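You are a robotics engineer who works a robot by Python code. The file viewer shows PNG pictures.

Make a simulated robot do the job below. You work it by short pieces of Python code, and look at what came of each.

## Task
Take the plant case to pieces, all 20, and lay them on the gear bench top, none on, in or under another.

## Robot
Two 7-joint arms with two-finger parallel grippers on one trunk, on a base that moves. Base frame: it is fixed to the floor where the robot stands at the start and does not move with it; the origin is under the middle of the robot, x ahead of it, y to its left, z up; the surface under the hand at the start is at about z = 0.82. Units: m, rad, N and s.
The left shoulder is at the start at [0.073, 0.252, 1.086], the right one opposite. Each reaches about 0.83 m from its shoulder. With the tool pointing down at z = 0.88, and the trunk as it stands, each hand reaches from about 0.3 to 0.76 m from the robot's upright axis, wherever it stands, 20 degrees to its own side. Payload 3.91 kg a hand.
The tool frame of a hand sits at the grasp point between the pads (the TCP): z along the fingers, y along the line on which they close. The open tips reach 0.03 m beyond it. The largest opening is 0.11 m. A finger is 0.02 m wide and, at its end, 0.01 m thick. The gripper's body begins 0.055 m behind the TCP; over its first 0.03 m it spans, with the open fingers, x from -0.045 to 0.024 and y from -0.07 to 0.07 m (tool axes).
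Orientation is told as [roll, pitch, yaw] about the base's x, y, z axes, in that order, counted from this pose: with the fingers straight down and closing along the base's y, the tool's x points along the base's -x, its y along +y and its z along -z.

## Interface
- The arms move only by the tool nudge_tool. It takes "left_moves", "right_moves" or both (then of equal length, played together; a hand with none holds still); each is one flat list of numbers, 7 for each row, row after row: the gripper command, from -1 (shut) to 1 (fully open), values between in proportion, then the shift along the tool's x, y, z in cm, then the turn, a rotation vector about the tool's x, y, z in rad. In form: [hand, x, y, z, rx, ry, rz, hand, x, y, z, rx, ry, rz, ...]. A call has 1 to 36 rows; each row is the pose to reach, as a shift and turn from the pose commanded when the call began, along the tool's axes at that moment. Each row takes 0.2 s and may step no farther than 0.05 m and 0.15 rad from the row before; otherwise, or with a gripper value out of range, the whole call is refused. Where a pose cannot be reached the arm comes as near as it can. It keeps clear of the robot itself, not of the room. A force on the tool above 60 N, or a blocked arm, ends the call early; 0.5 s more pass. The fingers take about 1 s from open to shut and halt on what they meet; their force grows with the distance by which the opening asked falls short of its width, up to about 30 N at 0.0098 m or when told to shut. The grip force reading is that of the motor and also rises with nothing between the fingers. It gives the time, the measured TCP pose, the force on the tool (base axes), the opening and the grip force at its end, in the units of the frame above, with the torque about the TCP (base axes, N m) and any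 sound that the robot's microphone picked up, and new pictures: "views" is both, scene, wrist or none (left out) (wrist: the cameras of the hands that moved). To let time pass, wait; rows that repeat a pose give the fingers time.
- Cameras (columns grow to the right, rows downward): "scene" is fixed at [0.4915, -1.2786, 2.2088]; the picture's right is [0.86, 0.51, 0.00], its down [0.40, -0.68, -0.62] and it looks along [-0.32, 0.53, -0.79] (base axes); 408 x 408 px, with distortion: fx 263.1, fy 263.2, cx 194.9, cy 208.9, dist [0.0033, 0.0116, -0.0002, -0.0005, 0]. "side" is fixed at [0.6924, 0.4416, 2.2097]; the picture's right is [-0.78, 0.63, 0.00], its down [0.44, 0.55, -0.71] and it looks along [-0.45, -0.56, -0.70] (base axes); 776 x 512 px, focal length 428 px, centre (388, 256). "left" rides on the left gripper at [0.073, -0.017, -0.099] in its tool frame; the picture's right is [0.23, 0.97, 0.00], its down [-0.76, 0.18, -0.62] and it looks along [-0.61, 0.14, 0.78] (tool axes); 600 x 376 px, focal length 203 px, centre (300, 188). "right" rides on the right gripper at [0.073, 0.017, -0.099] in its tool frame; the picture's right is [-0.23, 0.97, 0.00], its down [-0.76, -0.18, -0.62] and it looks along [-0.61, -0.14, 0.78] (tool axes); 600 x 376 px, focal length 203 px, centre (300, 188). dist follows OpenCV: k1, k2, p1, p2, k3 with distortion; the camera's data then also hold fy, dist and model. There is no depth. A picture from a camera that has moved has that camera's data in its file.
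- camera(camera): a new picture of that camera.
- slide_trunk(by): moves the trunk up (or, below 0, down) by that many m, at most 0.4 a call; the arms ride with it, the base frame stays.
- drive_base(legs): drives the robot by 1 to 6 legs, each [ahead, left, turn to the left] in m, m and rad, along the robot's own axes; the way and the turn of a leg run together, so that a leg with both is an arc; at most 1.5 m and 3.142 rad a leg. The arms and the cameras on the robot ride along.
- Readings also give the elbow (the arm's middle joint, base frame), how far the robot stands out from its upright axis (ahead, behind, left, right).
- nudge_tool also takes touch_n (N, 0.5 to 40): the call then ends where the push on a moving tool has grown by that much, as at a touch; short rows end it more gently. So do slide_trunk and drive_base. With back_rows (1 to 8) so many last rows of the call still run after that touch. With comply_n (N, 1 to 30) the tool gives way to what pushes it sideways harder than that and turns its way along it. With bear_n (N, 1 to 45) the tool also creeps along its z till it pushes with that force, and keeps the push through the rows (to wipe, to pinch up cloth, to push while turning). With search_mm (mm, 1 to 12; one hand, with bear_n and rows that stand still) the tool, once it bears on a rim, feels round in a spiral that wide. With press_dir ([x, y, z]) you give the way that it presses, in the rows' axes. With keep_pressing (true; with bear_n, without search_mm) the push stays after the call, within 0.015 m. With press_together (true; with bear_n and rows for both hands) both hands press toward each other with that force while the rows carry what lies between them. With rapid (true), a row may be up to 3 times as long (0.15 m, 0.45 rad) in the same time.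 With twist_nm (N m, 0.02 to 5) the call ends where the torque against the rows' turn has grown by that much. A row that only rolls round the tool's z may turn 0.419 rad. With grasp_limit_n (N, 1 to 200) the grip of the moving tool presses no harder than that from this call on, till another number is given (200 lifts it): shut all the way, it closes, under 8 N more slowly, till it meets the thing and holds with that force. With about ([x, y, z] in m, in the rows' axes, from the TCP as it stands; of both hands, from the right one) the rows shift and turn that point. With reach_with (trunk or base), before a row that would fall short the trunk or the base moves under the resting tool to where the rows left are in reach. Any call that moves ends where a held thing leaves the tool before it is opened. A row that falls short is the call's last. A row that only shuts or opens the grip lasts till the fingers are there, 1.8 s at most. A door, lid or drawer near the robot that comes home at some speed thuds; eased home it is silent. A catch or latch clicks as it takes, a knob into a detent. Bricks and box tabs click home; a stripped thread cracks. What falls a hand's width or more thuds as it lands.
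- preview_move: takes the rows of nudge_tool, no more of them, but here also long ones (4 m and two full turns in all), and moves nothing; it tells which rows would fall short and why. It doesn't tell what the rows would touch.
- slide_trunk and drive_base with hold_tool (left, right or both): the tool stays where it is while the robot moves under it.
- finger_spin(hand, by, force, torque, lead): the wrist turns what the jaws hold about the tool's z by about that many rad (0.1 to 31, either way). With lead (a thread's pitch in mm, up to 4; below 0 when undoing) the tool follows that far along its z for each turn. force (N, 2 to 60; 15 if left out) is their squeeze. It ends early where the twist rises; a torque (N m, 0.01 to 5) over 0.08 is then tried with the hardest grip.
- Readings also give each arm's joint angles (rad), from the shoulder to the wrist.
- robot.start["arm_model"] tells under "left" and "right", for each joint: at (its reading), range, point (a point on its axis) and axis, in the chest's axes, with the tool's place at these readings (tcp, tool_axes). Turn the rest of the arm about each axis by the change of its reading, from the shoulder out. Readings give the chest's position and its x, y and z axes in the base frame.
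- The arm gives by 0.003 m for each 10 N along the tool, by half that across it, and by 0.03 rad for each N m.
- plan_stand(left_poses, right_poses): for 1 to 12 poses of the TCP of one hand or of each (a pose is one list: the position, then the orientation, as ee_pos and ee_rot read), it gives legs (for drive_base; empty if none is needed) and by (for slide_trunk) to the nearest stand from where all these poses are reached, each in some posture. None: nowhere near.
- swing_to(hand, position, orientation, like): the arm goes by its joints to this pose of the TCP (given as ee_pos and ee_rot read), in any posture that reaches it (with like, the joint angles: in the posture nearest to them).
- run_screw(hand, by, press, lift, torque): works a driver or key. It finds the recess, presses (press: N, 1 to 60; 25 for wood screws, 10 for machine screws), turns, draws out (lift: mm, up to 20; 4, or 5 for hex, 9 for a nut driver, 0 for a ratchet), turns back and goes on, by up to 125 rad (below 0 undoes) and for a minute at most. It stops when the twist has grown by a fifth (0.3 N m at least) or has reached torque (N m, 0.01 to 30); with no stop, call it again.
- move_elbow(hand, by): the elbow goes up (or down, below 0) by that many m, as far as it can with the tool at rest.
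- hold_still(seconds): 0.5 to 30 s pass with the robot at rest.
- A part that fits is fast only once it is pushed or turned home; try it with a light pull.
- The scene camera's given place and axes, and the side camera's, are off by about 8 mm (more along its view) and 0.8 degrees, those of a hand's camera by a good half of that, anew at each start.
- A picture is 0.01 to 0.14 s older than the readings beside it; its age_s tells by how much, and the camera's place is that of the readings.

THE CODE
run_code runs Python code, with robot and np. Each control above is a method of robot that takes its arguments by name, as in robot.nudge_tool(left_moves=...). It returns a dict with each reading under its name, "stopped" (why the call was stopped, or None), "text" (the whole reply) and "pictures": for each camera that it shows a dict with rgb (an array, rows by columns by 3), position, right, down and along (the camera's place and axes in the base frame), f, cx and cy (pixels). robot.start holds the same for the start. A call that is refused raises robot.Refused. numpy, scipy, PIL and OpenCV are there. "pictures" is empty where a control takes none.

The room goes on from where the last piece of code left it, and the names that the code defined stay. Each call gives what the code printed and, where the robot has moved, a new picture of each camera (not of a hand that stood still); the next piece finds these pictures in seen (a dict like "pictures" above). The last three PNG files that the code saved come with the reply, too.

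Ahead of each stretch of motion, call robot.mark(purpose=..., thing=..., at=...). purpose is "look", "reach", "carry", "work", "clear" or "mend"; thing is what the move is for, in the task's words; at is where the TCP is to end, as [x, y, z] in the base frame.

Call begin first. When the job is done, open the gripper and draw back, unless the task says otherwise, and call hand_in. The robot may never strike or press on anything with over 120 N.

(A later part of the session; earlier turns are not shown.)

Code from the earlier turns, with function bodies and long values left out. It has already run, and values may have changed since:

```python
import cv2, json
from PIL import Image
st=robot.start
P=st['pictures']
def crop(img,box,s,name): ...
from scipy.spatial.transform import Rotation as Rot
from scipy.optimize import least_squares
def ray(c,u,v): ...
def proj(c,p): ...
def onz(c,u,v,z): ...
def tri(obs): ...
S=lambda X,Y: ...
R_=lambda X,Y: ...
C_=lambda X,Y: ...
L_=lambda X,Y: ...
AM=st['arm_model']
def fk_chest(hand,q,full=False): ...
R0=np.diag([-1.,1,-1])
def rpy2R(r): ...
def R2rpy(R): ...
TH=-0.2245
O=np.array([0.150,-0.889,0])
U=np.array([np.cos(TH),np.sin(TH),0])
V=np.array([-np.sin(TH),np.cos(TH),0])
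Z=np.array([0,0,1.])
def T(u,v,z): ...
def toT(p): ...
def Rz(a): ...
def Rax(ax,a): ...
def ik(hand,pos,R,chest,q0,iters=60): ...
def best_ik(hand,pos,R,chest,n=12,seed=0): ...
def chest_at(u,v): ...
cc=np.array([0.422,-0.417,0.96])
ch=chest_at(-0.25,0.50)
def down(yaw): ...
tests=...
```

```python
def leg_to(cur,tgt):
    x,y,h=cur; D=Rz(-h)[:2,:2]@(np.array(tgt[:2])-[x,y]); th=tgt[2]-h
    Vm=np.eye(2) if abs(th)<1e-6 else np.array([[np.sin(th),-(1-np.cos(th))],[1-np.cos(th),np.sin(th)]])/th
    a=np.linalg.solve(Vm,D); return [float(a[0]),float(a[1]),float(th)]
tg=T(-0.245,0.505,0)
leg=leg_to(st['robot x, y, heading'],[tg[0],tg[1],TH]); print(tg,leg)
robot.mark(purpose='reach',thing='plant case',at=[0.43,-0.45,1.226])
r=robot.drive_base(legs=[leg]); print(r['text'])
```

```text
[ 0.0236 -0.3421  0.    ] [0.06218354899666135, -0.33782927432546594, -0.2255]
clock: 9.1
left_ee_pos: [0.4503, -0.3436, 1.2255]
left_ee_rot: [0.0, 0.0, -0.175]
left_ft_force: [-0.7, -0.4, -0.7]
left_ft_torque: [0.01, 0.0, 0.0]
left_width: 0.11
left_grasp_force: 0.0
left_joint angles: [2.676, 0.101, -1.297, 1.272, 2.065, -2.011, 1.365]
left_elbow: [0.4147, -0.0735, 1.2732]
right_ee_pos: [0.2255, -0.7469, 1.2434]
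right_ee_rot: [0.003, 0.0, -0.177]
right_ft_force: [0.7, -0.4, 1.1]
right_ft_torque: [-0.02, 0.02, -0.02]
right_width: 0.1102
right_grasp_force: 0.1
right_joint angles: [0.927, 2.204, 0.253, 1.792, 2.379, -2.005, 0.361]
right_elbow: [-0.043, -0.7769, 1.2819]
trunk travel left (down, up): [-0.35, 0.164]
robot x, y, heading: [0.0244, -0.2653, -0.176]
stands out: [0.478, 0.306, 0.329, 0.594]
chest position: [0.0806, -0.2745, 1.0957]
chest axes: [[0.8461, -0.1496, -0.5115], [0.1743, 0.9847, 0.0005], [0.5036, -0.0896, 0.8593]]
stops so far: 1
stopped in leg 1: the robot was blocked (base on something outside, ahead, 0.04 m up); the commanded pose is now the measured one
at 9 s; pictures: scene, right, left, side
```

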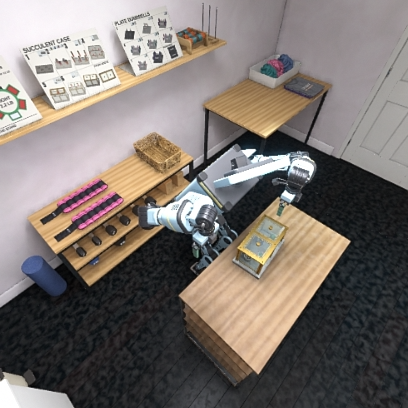

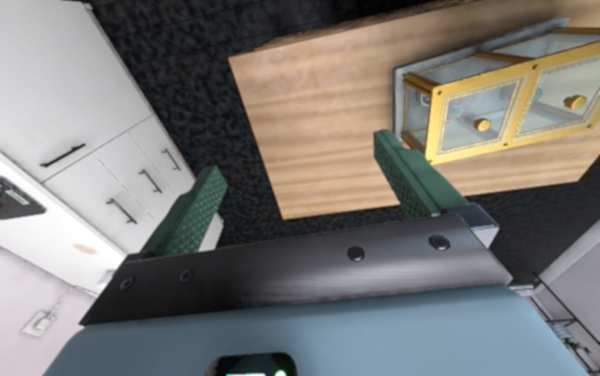

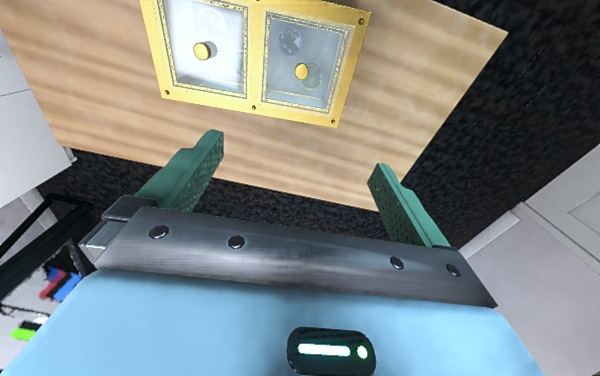

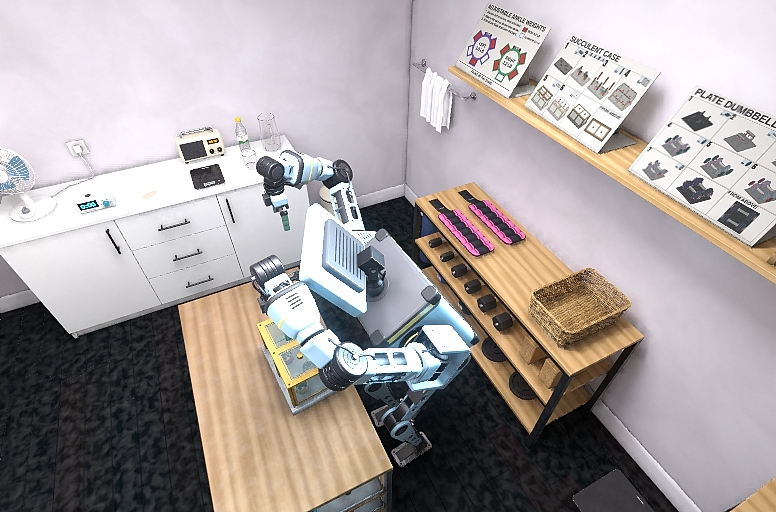

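```python
import copy
LOG={'start':copy.deepcopy(P)}
LOG['drive']=copy.deepcopy(seen)
last=r
print({k:(v if k!='rgb' else 0) for k,v in seen['left'].items()})
crop(seen['left']['rgb'],(130,0,390,140),5,'a.png')
crop(seen['right']['rgb'],(380,5,600,175),6,'b.png')
print(toT(np.r_[r['robot x, y, heading'][:2],0]))
```

```text
{'position': array([ 0.3757, -0.3467,  1.3245]), 'right': array([-0.0552,  0.9985,  0.0004]), 'down': array([0.7816, 0.0429, 0.6224]), 'along': array([ 0.6214,  0.0347, -0.7828]), 'f': 202.9, 'cx': 300.0, 'cy': 188.0, 'age_s': 0.041, 'rgb': 0}
[-0.2613  0.5801  0.    ]
at 9 s; pictures: a.png, b.png
```

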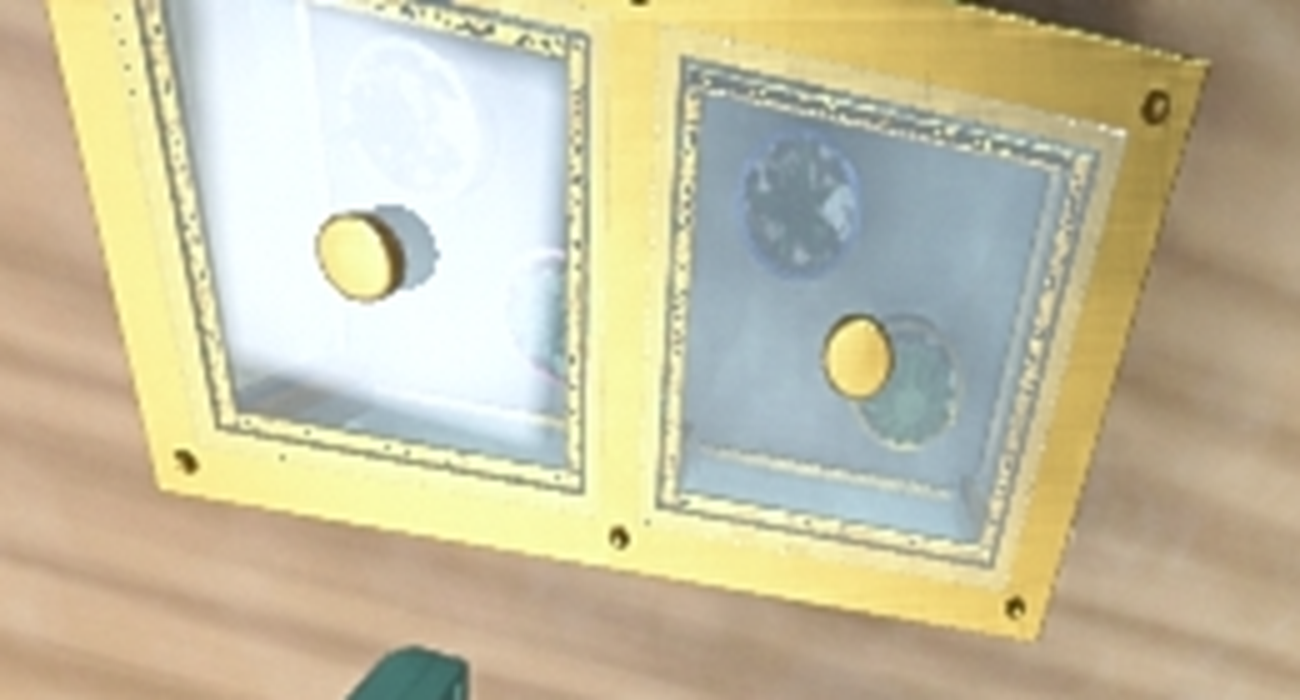

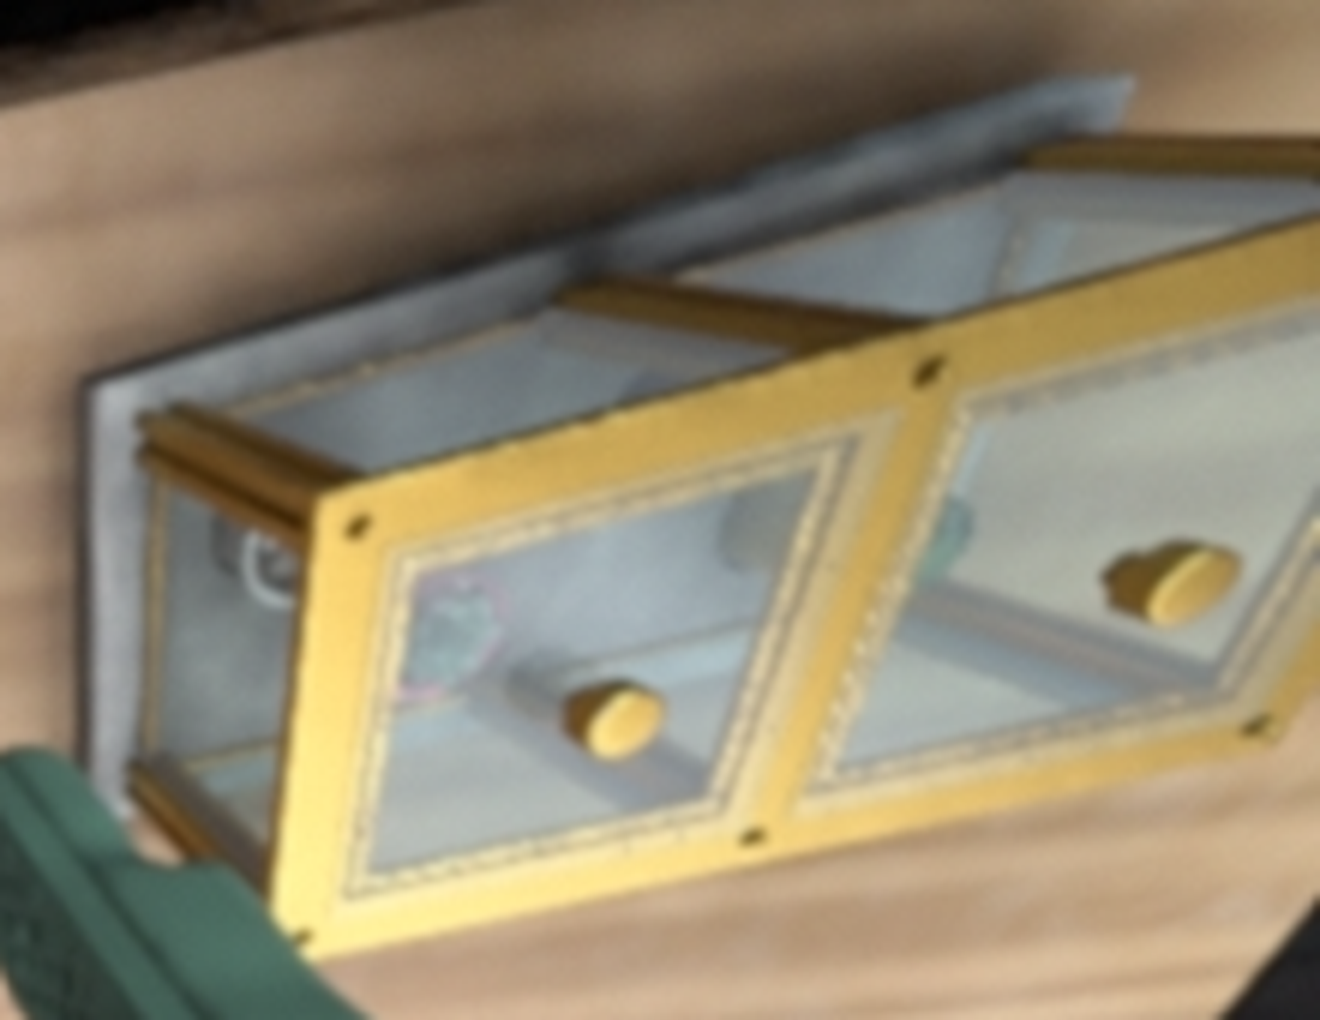

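```python
OBS=[]
def add(key,cam,org,s,d,sig=0.5):
    for n,(X,Y) in d.items(): OBS.append((key,cam,n,org[0]+X/s,org[1]+Y/s,sig))
add('start','side',(230,290),7,{'n-':(461,135),'n0':(567,319),'n+':(686,524),'f-':(212,247),'f0':(307,441),'f+':(414,661),'k-':(382,255),'k+':(490,458),'Cf-':(187,243),'Cn-':(472,117),'Cf+':(405,688),'Bf+':(443,858),'Bf-':(213,390)})
add('start','right',(220,60),5,{'n-':(154,331),'n0':(528,293),'n+':(917,256),'f-':(231,625),'f0':(533,599),'k-':(361,505),'k+':(716,473),'Cn-':(120,305),'Cn+':(955,219),'Cf-':(213,644),'Bn-':(158,180),'Bn+':(848,102)})
add('start','scene',(220,205),12,{'n+':(543,132),'f+':(797,272),'f0':(660,472),'n0':(397,315),'n-':(243,509),'f-':(511,684),'k+':(604,270),'k-':(457,466),'Cn-':(210,517),'Cf-':(521,715),'Bf-':(468,872),'Bn-':(150,660)})
add('start','left',(0,0),5,{'f0':(38,283),'f+':(577,457),'k+':(142,95),'Cf+':(622,500),'Bf+':(860,441)})
add('drive','left',(130,0),5,{'f-':(185,462),'f0':(619,538),'f+':(1016,608),'n+':(1156,106),'k-':(356,257),'k+':(858,357),'Cf-':(160,490),'Cf+':(1036,641),'Cn+':(1211,62)})
add('drive','right',(380,5),6,{'n-':(358,527),'n0':(930,372),'f-':(300,938),'f0':(752,837),'f+':(1256,727),'k-':(624,722),'k+':(1193,585),'Cn-':(320,497),'Bn-':(92,387),'Bn+':(1135,76)})
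add('start','side',(150,230),4,{'Tf-':(112,301),'Tn-':(594,148),'Tn+':(970,950)},0.8)
add('start','scene',(160,180),5,{'Tf-':(491,972),'Tn-':(95,577),'Tn+':(592,84),'Tf+':(953,303)},0.8)
add('start','right',(0,0),2,{'Tn-':(167,103),'Tn+':(1075,96)},0.8)
add('start','left',(0,0),1,{'Tn+':(341,42),'Tf+':(261,208)},1)
add('drive','left',(0,0),1,{'Tn+':(508,33)},1)
add('drive','right',(0,0),1,{'Tn-':(228,57),'Tf-':(283,219.5)},1)
CAMS=['left','right','side','scene']
def fixcam(c,d):
    M=np.array([c['right'],c['down'],c['along']]).T
    u_,_,vt=np.linalg.svd(M); M=u_@vt
    M2=M@Rot.from_rotvec(d[3:]).as_matrix(); o=dict(c)
    o['position']=np.array(c['position'])+M@d[:3]; o['right'],o['down'],o['along']=M2.T
    return o
G0=dict(cx=.422,cy=-.417,psi=-.133,pa=.069,pb=.138,zt=.968,zk=.99,ea=.08,eb=.149,ba=.09,bb=.16,zb=.825,tx=.52,ty=-.465,tpsi=-.2245,ta=.26,tb=.49,z0=.81,k0a=0,k0b=-.069,k1a=0,k1b=.069)
FREE={}
def model(n,g,fr):
    if n in fr: return fr[n]
    sa={'n':-1,'f':1}; sb={'-':-1,'0':0,'+':1}
    Cc=lambda a,b,z:np.array([g['cx'],g['cy'],0])+Rz(g['psi'])@np.array([a,b,z])
    if n=='k-': return Cc(g['k0a'],g['k0b'],g['zk'])
    if n=='k+': return Cc(g['k1a'],g['k1b'],g['zk'])
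    if n[0] in 'nf': return Cc(sa[n[0]]*g['pa'],sb[n[1]]*g['pb'],g['zt'])
    if n[0]=='C': return Cc(sa[n[1]]*g['ea'],sb[n[2]]*g['eb'],g['zt'])
    if n[0]=='B': return Cc(sa[n[1]]*g['ba'],sb[n[2]]*g['bb'],g['zb'])
    if n[0]=='T': return np.array([g['tx'],g['ty'],0])+Rz(g['tpsi'])@np.array([sa[n[1]]*g['ta'],sb[n[2]]*g['tb'],g['z0']])
EXTRA=[]
def ba(verbose=True):
    global G,CAL,FR
    ks=list(G0); fk=list(FREE)
    def unpack(x):
        g=dict(zip(ks,x[:len(ks)])); cal={c:x[len(ks)+6*i:len(ks)+6*i+6] for i,c in enumerate(CAMS)}
        fr={n:x[len(ks)+24+3*i:len(ks)+27+3*i] for i,n in enumerate(fk)}
        return g,cal,fr
    def res(x):
        g,cal,fr=unpack(x); out=[]; cache={}
        for key,cam,n,u,v,sig in OBS:
            if (key,cam) not in cache: cache[key,cam]=fixcam(LOG[key][cam],cal[cam])
            off=0.5 if cam=='scene' else 0
            out+=list((proj(cache[key,cam],model(n,g,fr))+off-[u,v])/sig)
        for c in CAMS:
            s=(0.003,0.006) if c in('left','right') else (0.007,0.011)
            out+=list(cal[c][:3]/s[0])+list(cal[c][3:]/s[1])
        for e in EXTRA: out+=list(np.atleast_1d(e(g,cal,fr)))
        return np.array(out)
    x0=np.r_[[G0[k] for k in ks],np.zeros(24),np.ravel([FREE[n] for n in fk])]
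    s=least_squares(res,x0,loss='soft_l1',x_scale=0.01)
    G,CAL,FR=unpack(s.x); sd=np.sqrt(np.diag(np.linalg.pinv(s.jac.T@s.jac)))
    if verbose:
        print({k:(round(float(G[k]),4),round(float(sd[i]),4)) for i,k in enumerate(ks)})
        for c in CAMS: print(c,CAL[c])
        rr=res(s.x)[:2*len(OBS)].reshape(-1,2); print('rms',np.sqrt((rr**2).mean()))
        for o,e in zip(OBS,rr):
            if np.abs(e).max()>2: print(o[:3],e)
ba()
```

```text
{'cx': (0.4149, 0.0027), 'cy': (-0.4109, 0.0034), 'psi': (-0.1298, 0.0022), 'pa': (0.0677, 0.0003), 'pb': (0.1349, 0.0003), 'zt': (0.9816, 0.0029), 'zk': (1.0038, 0.0029), 'ea': (0.0782, 0.0003), 'eb': (0.1453, 0.0004), 'ba': (0.0869, 0.0006), 'bb': (0.1549, 0.0006), 'zb': (0.8452, 0.0031), 'tx': (0.5095, 0.0032), 'ty': (-0.4625, 0.0037), 'tpsi': (-0.2258, 0.0025), 'ta': (0.2597, 0.0013), 'tb': (0.4846, 0.0015), 'z0': (0.8172, 0.0036), 'k0a': (-0.0004, 0.0005), 'k0b': (-0.0673, 0.0005), 'k1a': (-0.0004, 0.0004), 'k1b': (0.0672, 0.0004)}
left [-0.003  -0.0004 -0.0019 -0.0006 -0.0038  0.01  ]
right [ 0.0056 -0.0012  0.0028 -0.001  -0.0007  0.0025]
side [-0.0002 -0.0023 -0.0028  0.0059  0.0039 -0.0008]
scene [ 0.004  -0.0078 -0.0006  0.0046 -0.0014  0.0004]
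rms 0.4215138350193734
at 9 s; pictures: none, as the robot has not moved
```

```python
def setframes():
    global TH,U,V,O,A,B,PSI,CC
    TH=G['tpsi']; U=np.array([np.cos(TH),np.sin(TH),0]); V=np.array([-np.sin(TH),np.cos(TH),0])
    O=np.array([G['tx'],G['ty'],0])-G['ta']*U-G['tb']*V
    PSI=G['psi']; A=np.array([np.cos(PSI),np.sin(PSI),0]); B=np.array([-np.sin(PSI),np.cos(PSI),0]); CC=np.array([G['cx'],G['cy'],0])
setframes()
def K(a,b,z): return CC+a*A+b*B+z*Z
def toK(p): d=np.asarray(p)-CC; return np.array([d@A,d@B,p[2]])
robot.mark(purpose='reach',thing='plant case',at=[float(x) for x in last['left_ee_pos']])
r=robot.slide_trunk(by=0.14,hold_tool='both'); print(r['text']); last=r
print(robot.preview_move(left_moves=[0,0,0,10,0,0,0, 0,0,0,20,0,0,0]))
```

```text
clock: 11.9
left_ee_pos: [0.4502, -0.3426, 1.2231]
left_ee_rot: [0.001, 0.004, -0.173]
left_ft_force: [-1.1, -0.1, -0.2]
left_ft_torque: [-0.03, -0.04, -0.01]
left_width: 0.11
left_grasp_force: 0.1
left_joint angles: [2.175, 0.182, -1.527, 1.475, 1.934, -1.714, 1.328]
left_elbow: [0.4006, -0.0419, 1.3631]
right_ee_pos: [0.2276, -0.7454, 1.2413]
right_ee_rot: [0.001, 0.002, -0.175]
right_ft_force: [-0.4, -0.4, -0.2]
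right_ft_torque: [-0.01, 0.02, 0.01]
right_width: 0.1102
right_grasp_force: 0.2
right_joint angles: [0.592, 1.984, 0.023, 2.084, 2.115, -1.716, 0.48]
right_elbow: [-0.0662, -0.8142, 1.3707]
trunk travel left (down, up): [-0.49, 0.024]
robot x, y, heading: [0.0242, -0.2655, -0.176]
stands out: [0.478, 0.28, 0.344, 0.634]
chest position: [0.0297, -0.2658, 1.2404]
chest axes: [[0.9592, -0.1691, -0.2267], [0.1736, 0.9848, -0.0001], [0.2232, -0.0393, 0.974]]
stops so far: 1
{'stopped': None, 'text': 'every row is in reach', 'every row is in reach': '', 'pictures': {}}
at 12 s; pictures: scene, side
```

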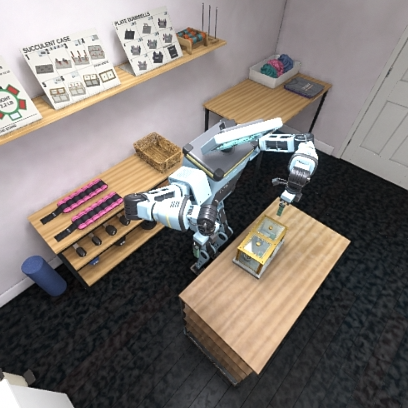

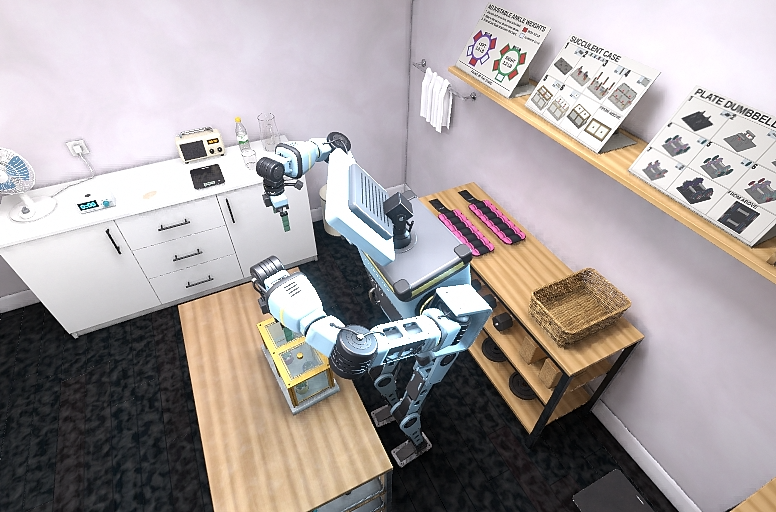

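```python
from scipy.spatial.transform import Slerp
def meas(h,r=None):
    r=r or last; return np.array(r[h+'_ee_pos'],float),rpy2R(r[h+'_ee_rot'])
CMD={h:meas(h) for h in('left','right')}; GRIP={'left':0.11,'right':0.11}
def gcmd(w): return float(np.clip(w/0.055-1,-1,1))
def blend(a,b,t):
    dR=Rot.from_matrix(b[1]@a[1].T).as_rotvec()
    return (a[0]+(b[0]-a[0])*t,Rot.from_rotvec(dR*t).as_matrix()@a[1],a[2]+(b[2]-a[2])*t)
def dist(a,b,v=0.045,w=0.135):
    return max(np.linalg.norm(a[0]-b[0])/v,Rot.from_matrix(b[1]@a[1].T).magnitude()/w)
def path(h,wps,v=0.04,w=0.13,rad=0.04,vend=None,start=None,n=None):
    """wps: (pos,R,width[,rad[,speed]]); rounded corners, eased ends -> list of poses, one a row"""
    s0=start or (CMD[h][0],CMD[h][1],GRIP[h]); pts=[s0]; rads=[0]; sp=[v]
    for wp in wps:
        pr=pts[-1]
        pts.append((np.array(wp[0],float) if wp[0] is not None else pr[0],wp[1] if wp[1] is not None else pr[1],wp[2] if wp[2] is not None else pr[2]))
        rads.append(wp[3] if len(wp)>3 and wp[3] is not None else rad); sp.append(wp[4] if len(wp)>4 else v)
    D=[s0]; Sp=[sp[1]]; cur=s0
    for i in range(1,len(pts)):
        if i<len(pts)-1 and rads[i]>0:
            l0=np.linalg.norm(pts[i][0]-pts[i-1][0])+1e-9; l1=np.linalg.norm(pts[i+1][0]-pts[i][0])+1e-9
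            a=blend(pts[i],pts[i-1],min(0.5,rads[i]/l0)); b=blend(pts[i],pts[i+1],min(0.5,rads[i]/l1))
            for t in np.linspace(0,1,41)[1:]: D.append(blend(cur,a,t)); Sp.append(sp[i])
            for t in np.linspace(0,1,21)[1:]: D.append(blend(blend(a,pts[i],t),blend(pts[i],b,t),t)); Sp.append(sp[i]*(1-t)+sp[i+1]*t)
            cur=b
        else:
            for t in np.linspace(0,1,41)[1:]: D.append(blend(cur,pts[i],t)); Sp.append(sp[i])
            cur=pts[i]
    c=np.r_[0,np.cumsum([max(dist(D[i],D[i+1],Sp[i+1],w),abs(D[i][2]-D[i+1][2])/0.025,1e-9) for i in range(len(D)-1)])]
    L=c[-1]; ta,td=1.5,2.5
    N=n or max(2,int(np.ceil(L+(ta+td)/2)))
    tt=np.linspace(0,N,2001); vel=np.minimum(1,np.minimum(tt/ta,(N-tt)/td)); ss=np.r_[0,np.cumsum((vel[1:]+vel[:-1])/2)]; ss=ss/ss[-1]*L
    out=[]
    for k in range(1,N+1):
        s=np.interp(k,tt,ss); j=min(len(D)-2,max(0,np.searchsorted(c,s)-1)); out.append(blend(D[j],D[j+1],min(1,(s-c[j])/(c[j+1]-c[j]))))
    out[-1]=pts[-1]
    return out
def rows(h,poses,ref=None):
    p0,R0_=ref or CMD[h]; out=[]
    for p,R,w in poses:
        out+=[gcmd(w)]+list(R0_.T@(p-p0)*100)+list(Rot.from_matrix(R0_.T@R).as_rotvec())
    return [float(x) for x in out]
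def chest(): return np.array(last['chest position']),np.array(last['chest axes']).T
def status(hs):
    for h in hs:
        p,R=meas(h); e=Rot.from_matrix(R@CMD[h][1].T).as_rotvec()
        print(h,'T',toT(p),'K',toK(p),'err mm',np.round((p-CMD[h][0])*1e3,1),'rot',np.round(e,3),'w',last[h+'_width'],'gf',last[h+'_grasp_force'],'F',last[h+'_ft_force'],'M',last[h+'_ft_torque'],'\n  q',last[h+'_joint angles'],'elbT',toT(last[h+'_elbow']))
    known=('clock','left_','right_','trunk travel','robot x','stands out','chest ','stops so far')
    for l in last['text'].split('\n'):
        if not l.startswith(known) or 'mean' in l: print('  >>',l)
    print('  t',last['clock'],'chest',last['chest position'])
def prev(left=None,right=None):
    kw={}
    for h,p in(('left',left),('right',right)):
        if p: kw[h+'_moves']=rows(h,p[:36] if len(p)<=36 else [p[int(round(i))] for i in np.linspace(0,len(p)-1,36)])
    return robot.preview_move(**kw)['text']
def go(left=None,right=None,quiet=False,**kw):
    global last
    ps={h:list(p) for h,p in(('left',left),('right',right)) if p}
    N=max(len(p) for p in ps.values())
    for h in ps: ps[h]+= [ps[h][-1]]*(N-len(ps[h]))
    nc=int(np.ceil(N/36)); cuts=np.round(np.linspace(0,N,nc+1)).astype(int)
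    for a,b in zip(cuts[:-1],cuts[1:]):
        last=robot.nudge_tool(**{h+'_moves':rows(h,p[a:b]) for h,p in ps.items()},**kw)
        bad=bool(last['stopped'])
        for h,p in ps.items():
            m=meas(h); CMD[h]=(p[b-1][0],p[b-1][1]); GRIP[h]=p[b-1][2]
            if last['stopped'] or np.linalg.norm(m[0]-CMD[h][0])>0.012 or 'commanded pose is now' in last['text']: CMD[h]=m; bad=True
        if bad: break
    if not quiet or bad: status(list(ps))
    return not bad
def mark(purpose,thing,at): robot.mark(purpose=purpose,thing=thing,at=[round(float(x),4) for x in at])
def snap(key,*cams):
    LOG.setdefault(key,{})
    for c in cams: LOG[key][c]=robot.camera(camera=c)['pictures'][c]
def cam(key,c): return fixcam(LOG[key][c],CAL[c])
def view(key,c,box,s,name,pts=None,lines=None):
    x0,y0,x1,y1=box; im=np.array(Image.fromarray(LOG[key][c]['rgb'][y0:y1,x0:x1]).resize((int((x1-x0)*s),int((y1-y0)*s)),Image.LANCZOS))
    cm=cam(key,c); f=lambda p:tuple(int(round(x)) for x in (proj(cm,np.array(p))-[x0,y0])*s)
    for p in (pts if pts is not None else []): cv2.drawMarker(im,f(p),(255,0,0),cv2.MARKER_CROSS,10,1)
    for l in lines or []:
        for a,b in zip(l[:-1],l[1:]): cv2.line(im,f(a),f(b),(255,0,255),1)
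    Image.fromarray(im).save(name)
p=K(0,0.0672,1.07)
pl=path('left',[(p,down(PSI),0.045)]); print(len(pl),prev(left=pl))
mark('reach','left lid of the plant case',p)
go(left=pl)
snap('l1','left')
view('l1','left',(100,0,500,220),3.2,'a.png',[model(n,G,{}) for n in('k+','k-','f0','f+','f-','n0','n+')])
```

```text
6 every row is in reach
left T [0.1473 0.5819 1.0717] K [-0.002   0.0687  1.0717] err mm [-1.8  1.7  1.7] rot [-0.004  0.002 -0.004] w 0.0448 gf 0.1 F [0.1, -1.4, 0.0] M [0.02, 0.01, 0.01] 
  q [1.958, 0.218, -1.679, 1.724, 1.716, -1.473, 1.531] elbT [0.0781 0.8836 1.2883]
  >> left joints allow a turn about the tool's z of: [4.538, -1.92]
  t 13.4 chest [0.0296, -0.2658, 1.2407]
at 13 s; pictures: scene, left, side, a.png
```

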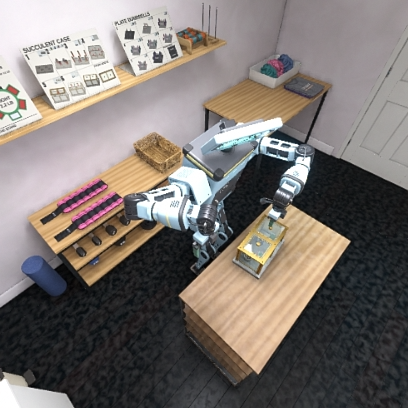

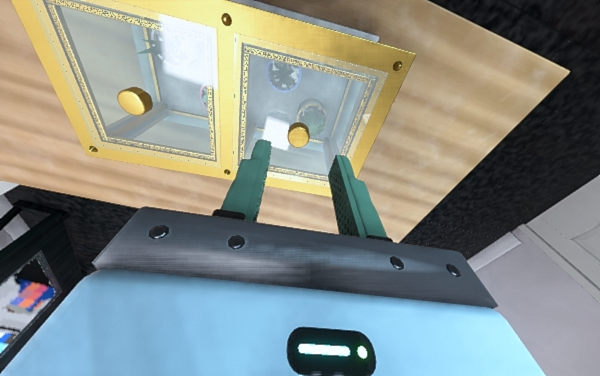

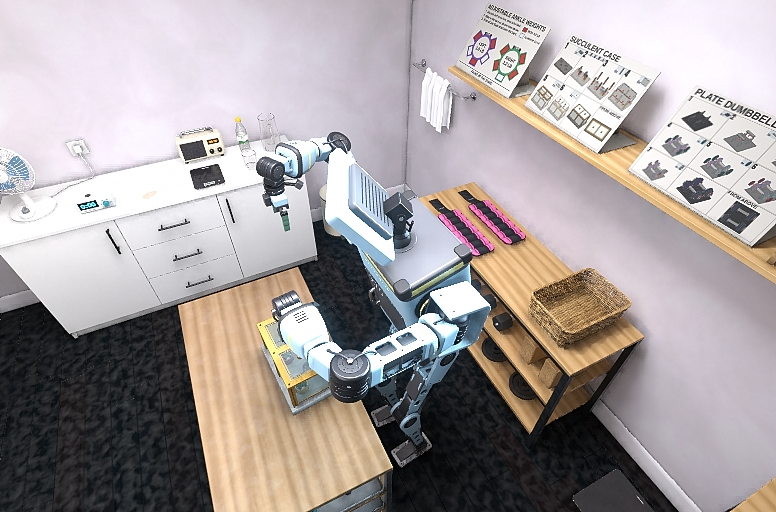

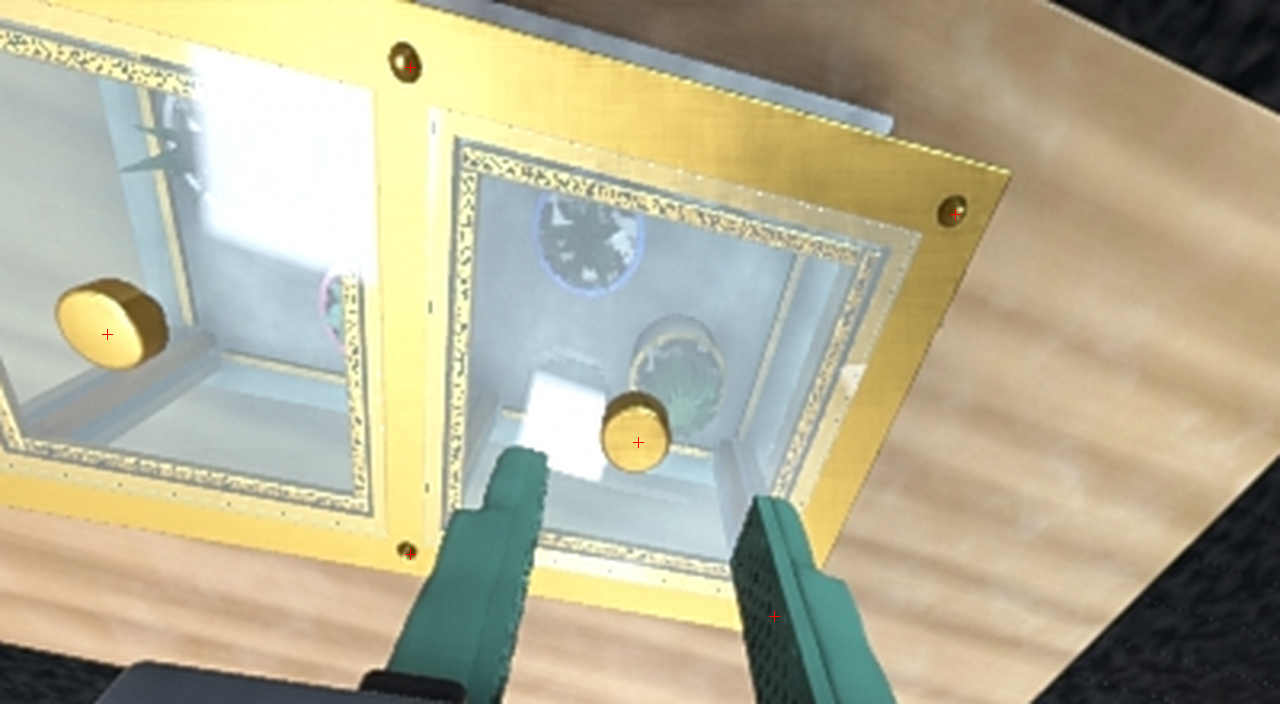

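```python
add('l1','left',(100,0),3.2,{'n0':(405,62),'n+':(952,211),'f0':(406,550),'k+':(635,438),'k-':(99,328),'Cn+':(1012,172),'Bn+':(893,119)})
add('l1','left',(0,0),1,{'f-':(93.5,149.5),'Tn+':(570,71)},0.8)
ba(); setframes()
def tool(h,v,r=None): p,R=meas(h,r); return p+R@np.array(v)
w=last['left_width']/2
ls=[[tool('left',(x,y,z)) for x,y,z in[(.01,s*w,-.03),(.01,s*w,.03),(-.01,s*w,.03),(-.01,s*w,-.03)]] for s in(1,-1)]
ls+=[[tool('left',(x,y,z)) for x,y,z in[(.01,s*w,.03),(.01,s*(w+.01),.03),(.01,s*(w+.01),0)]] for s in(1,-1)]
view('l1','left',(220,110,400,250),7,'a.png',[model('k+',G,{})],ls)
```

```text
{'cx': (0.4158, 0.0024), 'cy': (-0.412, 0.0031), 'psi': (-0.1301, 0.0021), 'pa': (0.0676, 0.0002), 'pb': (0.135, 0.0003), 'zt': (0.9812, 0.0026), 'zk': (1.0036, 0.0026), 'ea': (0.0781, 0.0003), 'eb': (0.1453, 0.0004), 'ba': (0.087, 0.0004), 'bb': (0.1547, 0.0005), 'zb': (0.8448, 0.0028), 'tx': (0.5103, 0.0028), 'ty': (-0.4638, 0.0035), 'tpsi': (-0.2256, 0.0023), 'ta': (0.2598, 0.0013), 'tb': (0.4848, 0.0014), 'z0': (0.8161, 0.0032), 'k0a': (-0.0006, 0.0004), 'k0b': (-0.0675, 0.0004), 'k1a': (-0.0005, 0.0003), 'k1b': (0.0673, 0.0003)}
left [-0.0026  0.0016 -0.0001  0.0044 -0.0064  0.0089]
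right [ 0.0047 -0.0007  0.0036 -0.0016 -0.0007  0.0029]
side [-0.001  -0.0025 -0.0024  0.0057  0.0036 -0.0006]
scene [ 0.0041 -0.0073 -0.0012  0.004  -0.0013  0.0004]
rms 0.49132621497026835
at 13 s; pictures: a.png
```

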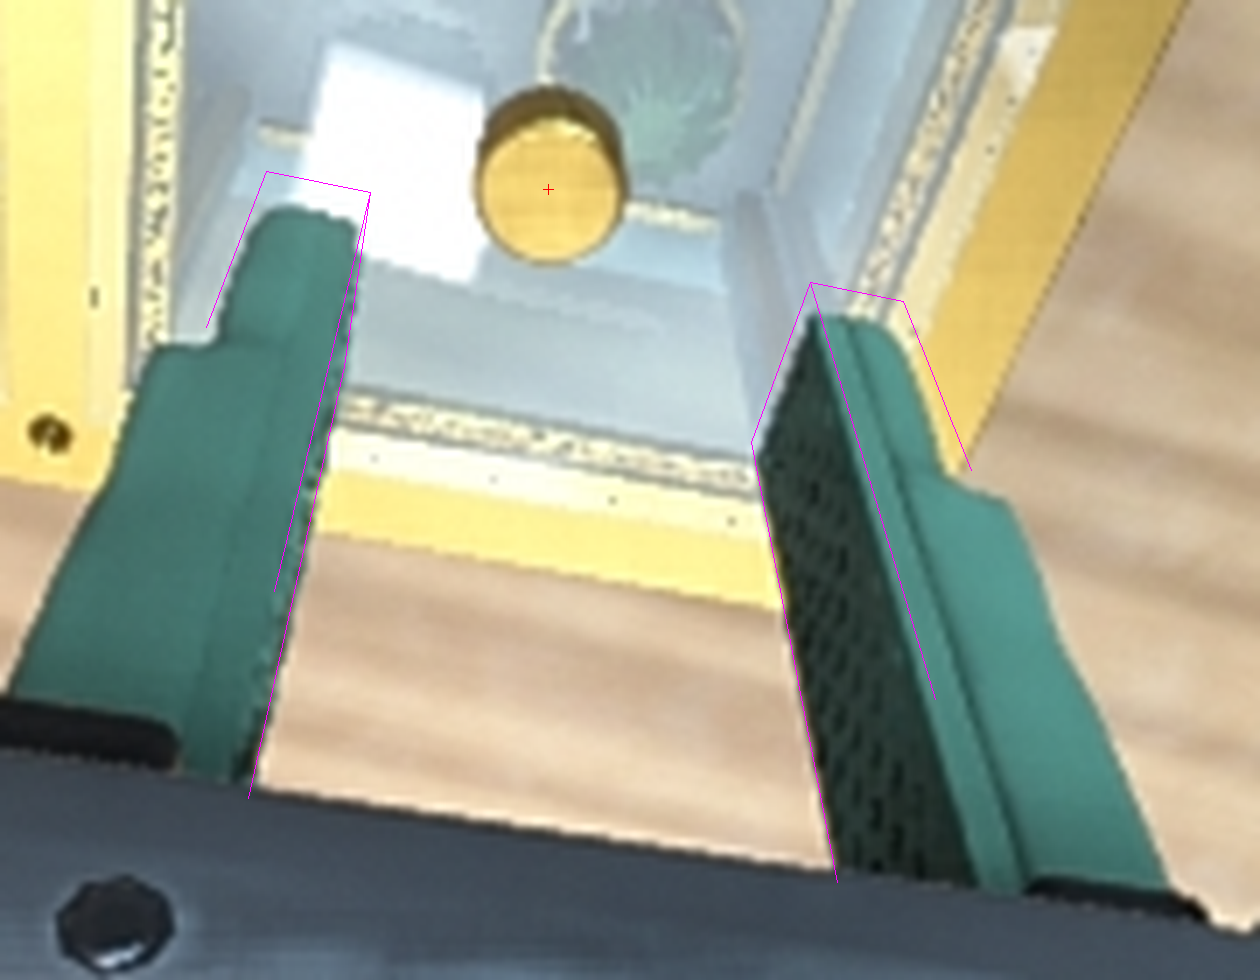

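```python
def sync(*hs):
    for h in hs or('left','right'): CMD[h]=meas(h)
def hold(h,w=None,n=1): return [(CMD[h][0],CMD[h][1],GRIP[h] if w is None else w)]*n
sync()
p=K(-0.0003,0.0673,1.0165)
mark('reach','left lid of the plant case',p)
pl=path('left',[(p,down(PSI),0.036)],v=0.025); pl+=[(p,down(PSI),0.0)]
go(left=pl,grasp_limit_n=20)
mark('carry','left lid of the plant case',p+0.025*Z)
go(left=path('left',[(p+0.025*Z,None,None)],v=0.015),touch_n=12)
snap('l2','left')
view('l2','left',(100,0,500,260),3,'a.png')
```

```text
left T [0.1517 0.5801 1.0185] K [0.0019 0.0661 1.0185] err mm [ 2.  -1.5  2. ] rot [ 0.002 -0.002  0.003] w 0.0192 gf 17.4 F [0.1, 1.0, 0.4] M [-0.03, 0.01, -0.01] 
  q [1.887, 0.194, -1.754, 1.698, 1.634, -1.398, 1.538] elbT [0.0832 0.8749 1.2583]
  >> left joints allow a turn about the tool's z of: [4.538, -1.396]
  t 15.6 chest [0.03, -0.2659, 1.2402]
left T [0.1511 0.5804 1.0426] K [0.0014 0.0664 1.0426] err mm [ 1.5 -1.1  1.1] rot [-0.    -0.002  0.001] w 0.0192 gf 17.2 F [0.2, -0.3, -1.5] M [-0.01, 0.03, -0.01] 
  q [1.92, 0.202, -1.719, 1.707, 1.669, -1.435, 1.534] elbT [0.0788 0.8766 1.271 ]
  >> left joints allow a turn about the tool's z of: [4.538, -1.396]
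  t 17.1 chest [0.0301, -0.2659, 1.2402]
at 17 s; pictures: scene, left, side, a.png
```

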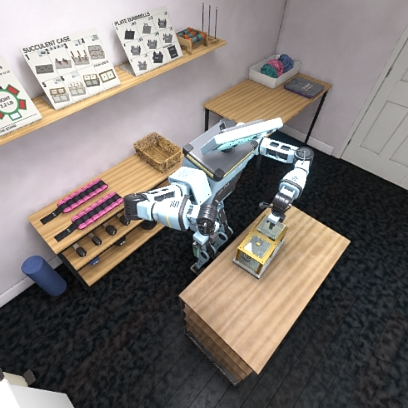

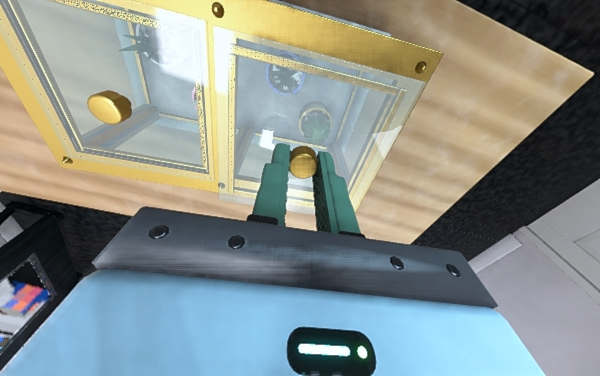

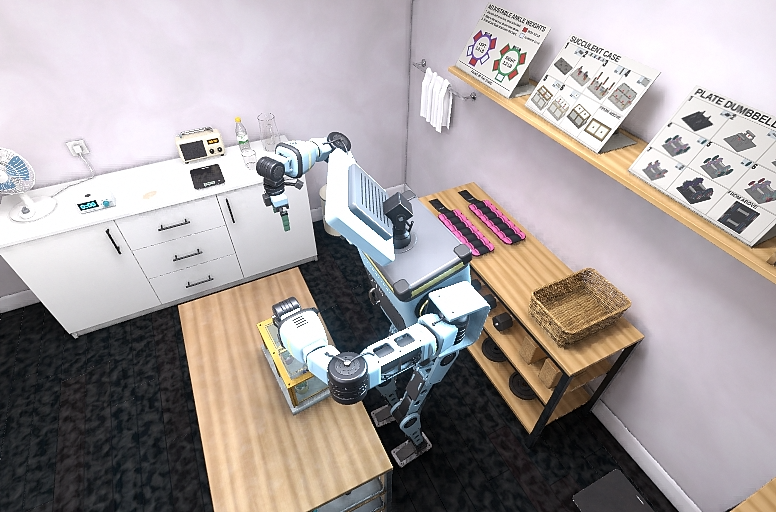

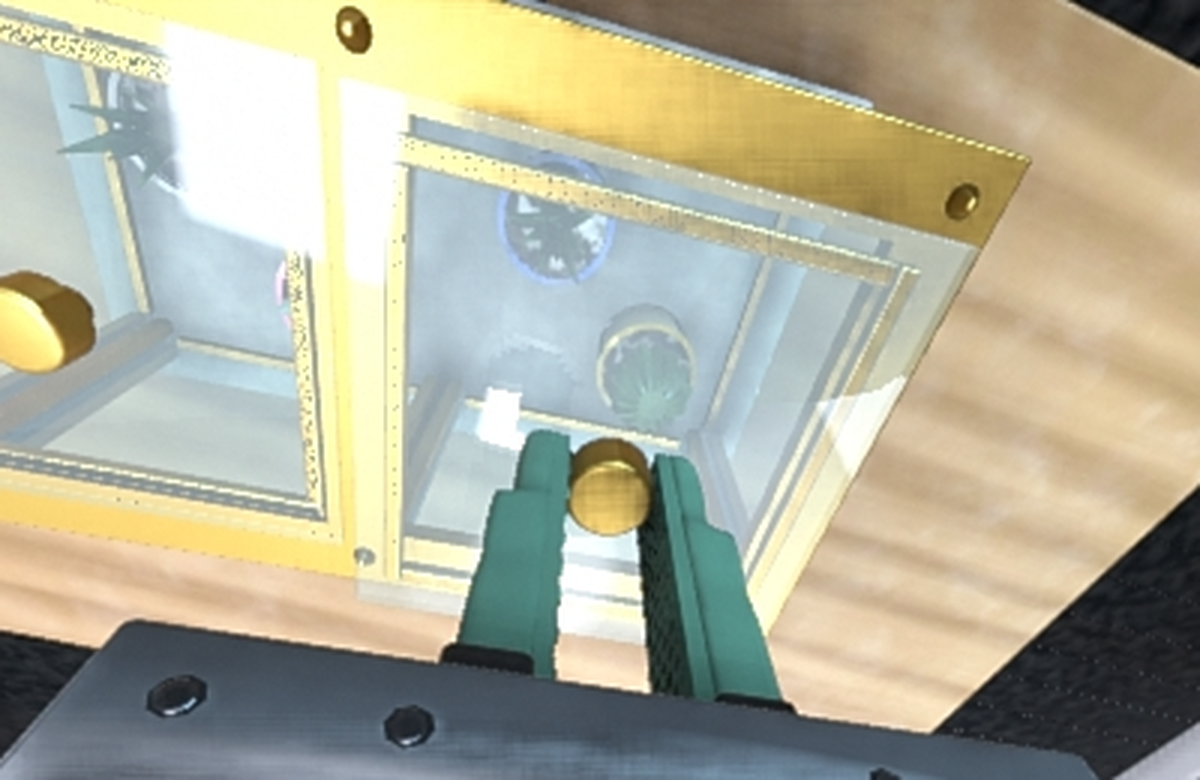

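```python
def half(*hs):
    for h in hs:
        m=meas(h); b=blend(CMD[h]+(0,),m+(0,),0.6); CMD[h]=(b[0],b[1])
half('left')
dst=T(0.095,0.885,0.868)
pl=path('left',[(K(0,0.10,1.06),None,None,0.03),(T(0.10,0.87,1.04),down(TH),None,0.08),(dst,down(TH),None)])
pr=path('right',[(K(-0.01,-0.075,1.15),down(PSI),0.06,0.08),(K(0,-0.0675,1.07),down(PSI),0.045)],v=0.035)
print(len(pl),len(pr),prev(pl,None),prev(None,pr))
mark('carry','left lid of the plant case',dst-0.012*Z)
go(pl,pr)
go(left=path('left',[(dst-0.022*Z,None,None)],v=0.004),touch_n=3)
snap('r1','right','left')
view('r1','right',(100,0,500,220),3.2,'a.png',[model(n,G,{}) for n in('k-','f0','f+','f-','n0','n+','n-')])
```

```text
14 14 every row is in reach every row is in reach
left T [0.096  0.8833 0.8717] K [-0.0245  0.3732  0.8717] err mm [ 0.6 -1.8  3.7] rot [ 0.005 -0.001  0.004] w 0.0192 gf 17.1 F [0.1, 0.1, -1.1] M [-0.01, 0.01, 0.01] 
  q [1.653, 1.026, -1.977, 2.019, 1.25, -1.14, 1.031] elbT [-0.0683  1.1041  1.197 ]
right T [0.1616 0.4485 1.0689] K [-0.0008 -0.0659  1.0689] err mm [-0.6  1.7 -1.1] rot [ 0.001 -0.003 -0.003] w 0.0448 gf 0.1 F [-0.5, -0.2, 0.2] M [0.01, 0.0, -0.02] 
  q [-0.894, 2.566, 1.082, 1.967, 1.847, -1.227, 1.206] elbT [0.0539 0.1755 1.3554]
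  >> left joints allow a turn about the tool's z of: [4.014, -1.92]
  >> right joints allow a turn about the tool's z of: [1.745, -4.189]
  t 20.5 chest [0.0269, -0.2644, 1.2424]
left T [0.0958 0.8842 0.8615] K [-0.0247  0.3741  0.8615] err mm [0. 0. 0.] rot [0. 0. 0.] w 0.0192 gf 16.8 F [0.2, -0.4, 0.0] M [0.02, 0.03, 0.0] 
  q [1.63, 1.018, -1.979, 2.002, 1.236, -1.122, 1.031] elbT [-0.0691  1.1032  1.1959]
  >> left joints allow a turn about the tool's z of: [4.014, -1.92]
  >> stopped in row 5 (left hand): the force on the tool changed by as much as was asked; the commanded pose now lies on the row's line, as far along as the tool got
  t 21.9 chest [0.0268, -0.2644, 1.2424]
at 22 s; pictures: scene, right, left, side, a.png
```

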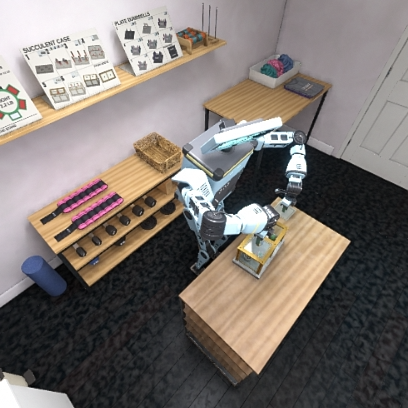

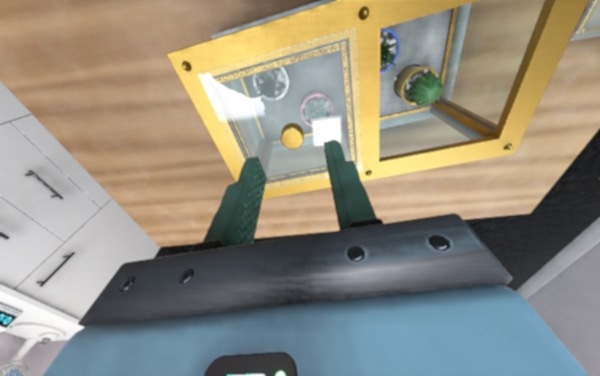

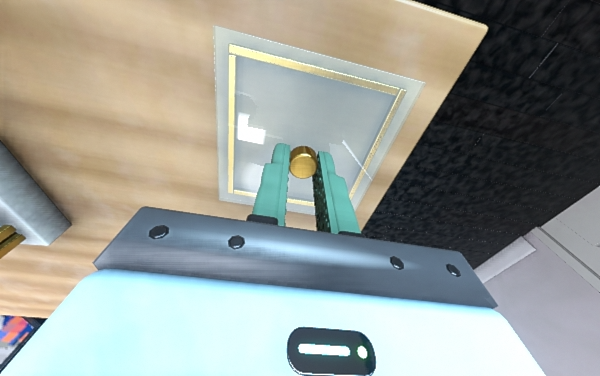

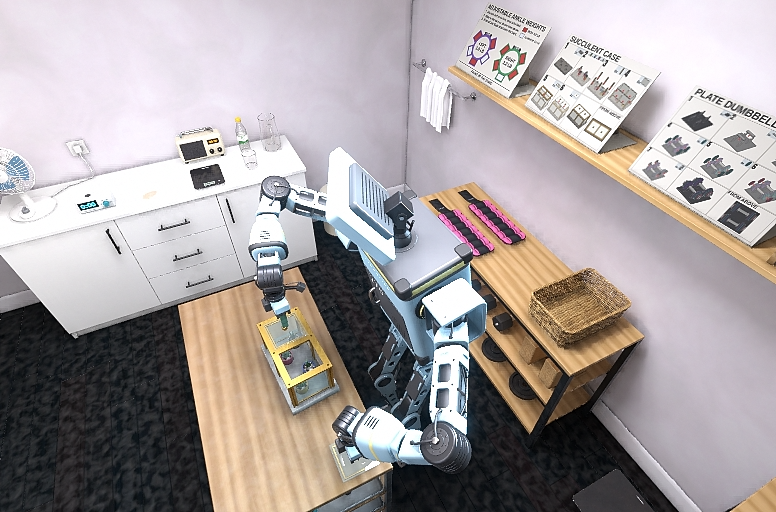

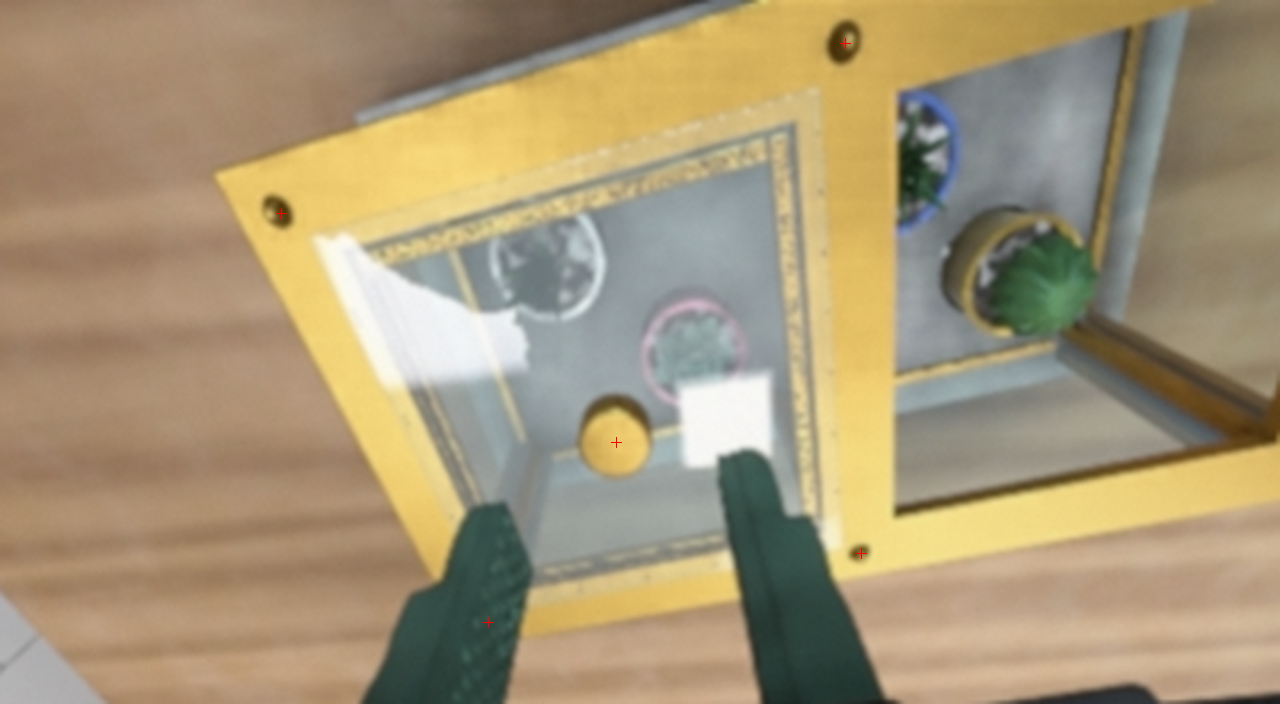

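```python
last=robot.hold_still(seconds=0.5); status(['left'])
add('r1','right',(100,0),3.2,{'n0':(843,41),'n-':(277,211),'f0':(860,553),'k-':(615,443),'Cn-':(215,175),'Bn-':(356,119)})
add('r1','right',(0,0),1,{'f+':(508.5,146.5)},0.8)
add('r1','left',(0,0),1,{'Tn+':(488.5,26),'Bf+':(48,246)},1)
EXTRA.append(lambda g,c,f:(g['z0']-0.819)/0.003)
ba(); setframes()
p=K(-0.0003,-0.0675,1.0165)
pr=path('right',[(p,down(PSI),0.036,0),(p+0.045*Z,None,None),(T(0.09,0.265,1.04),down(TH),None),(T(0.09,0.265,0.86),None,None)])
print(prev(None,pr))
```

```text
left T [0.097  0.8847 0.8612] K [-0.0234  0.3745  0.8612] err mm [ 1.3  0.2 -0.3] rot [0. 0. 0.] w 0.0192 gf 17.6 F [-0.1, 0.2, -0.5] M [0.0, 0.01, -0.01] 
  q [1.63, 1.018, -1.979, 2.0, 1.236, -1.122, 1.03] elbT [-0.0691  1.1032  1.1959]
  >> left_mean force: [-0.41, 0.08, 0.37]
  >> right_mean force: [-0.08, -0.2, 0.16]
  t 22.4 chest [0.0268, -0.2645, 1.2424]
{'cx': (0.4124, 0.0017), 'cy': (-0.414, 0.002), 'psi': (-0.1306, 0.0014), 'pa': (0.0675, 0.0002), 'pb': (0.1348, 0.0003), 'zt': (0.9833, 0.002), 'zk': (1.0057, 0.0021), 'ea': (0.0778, 0.0003), 'eb': (0.1449, 0.0003), 'ba': (0.0866, 0.0004), 'bb': (0.1539, 0.0005), 'zb': (0.8488, 0.0022), 'tx': (0.5067, 0.0021), 'ty': (-0.4662, 0.0022), 'tpsi': (-0.2271, 0.0015), 'ta': (0.259, 0.0013), 'tb': (0.4833, 0.0012), 'z0': (0.8184, 0.0022), 'k0a': (-0.0005, 0.0003), 'k0b': (-0.0673, 0.0003), 'k1a': (-0.0005, 0.0003), 'k1b': (0.0672, 0.0004)}
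left [-0.0042 -0.0001 -0.0032  0.0047 -0.0079  0.0092]
right [ 0.002  -0.0014  0.0014 -0.0006 -0.0007  0.0042]
side [-0.0017 -0.0032  0.0019  0.0074  0.0045  0.0001]
scene [ 0.0027 -0.0074 -0.0001  0.0051 -0.0023  0.0019]
rms 0.5729089001077552
('drive', 'right', 'Bn-') [2.6665 0.9762]
every row is in reach
at 22 s; pictures: scene, side
```

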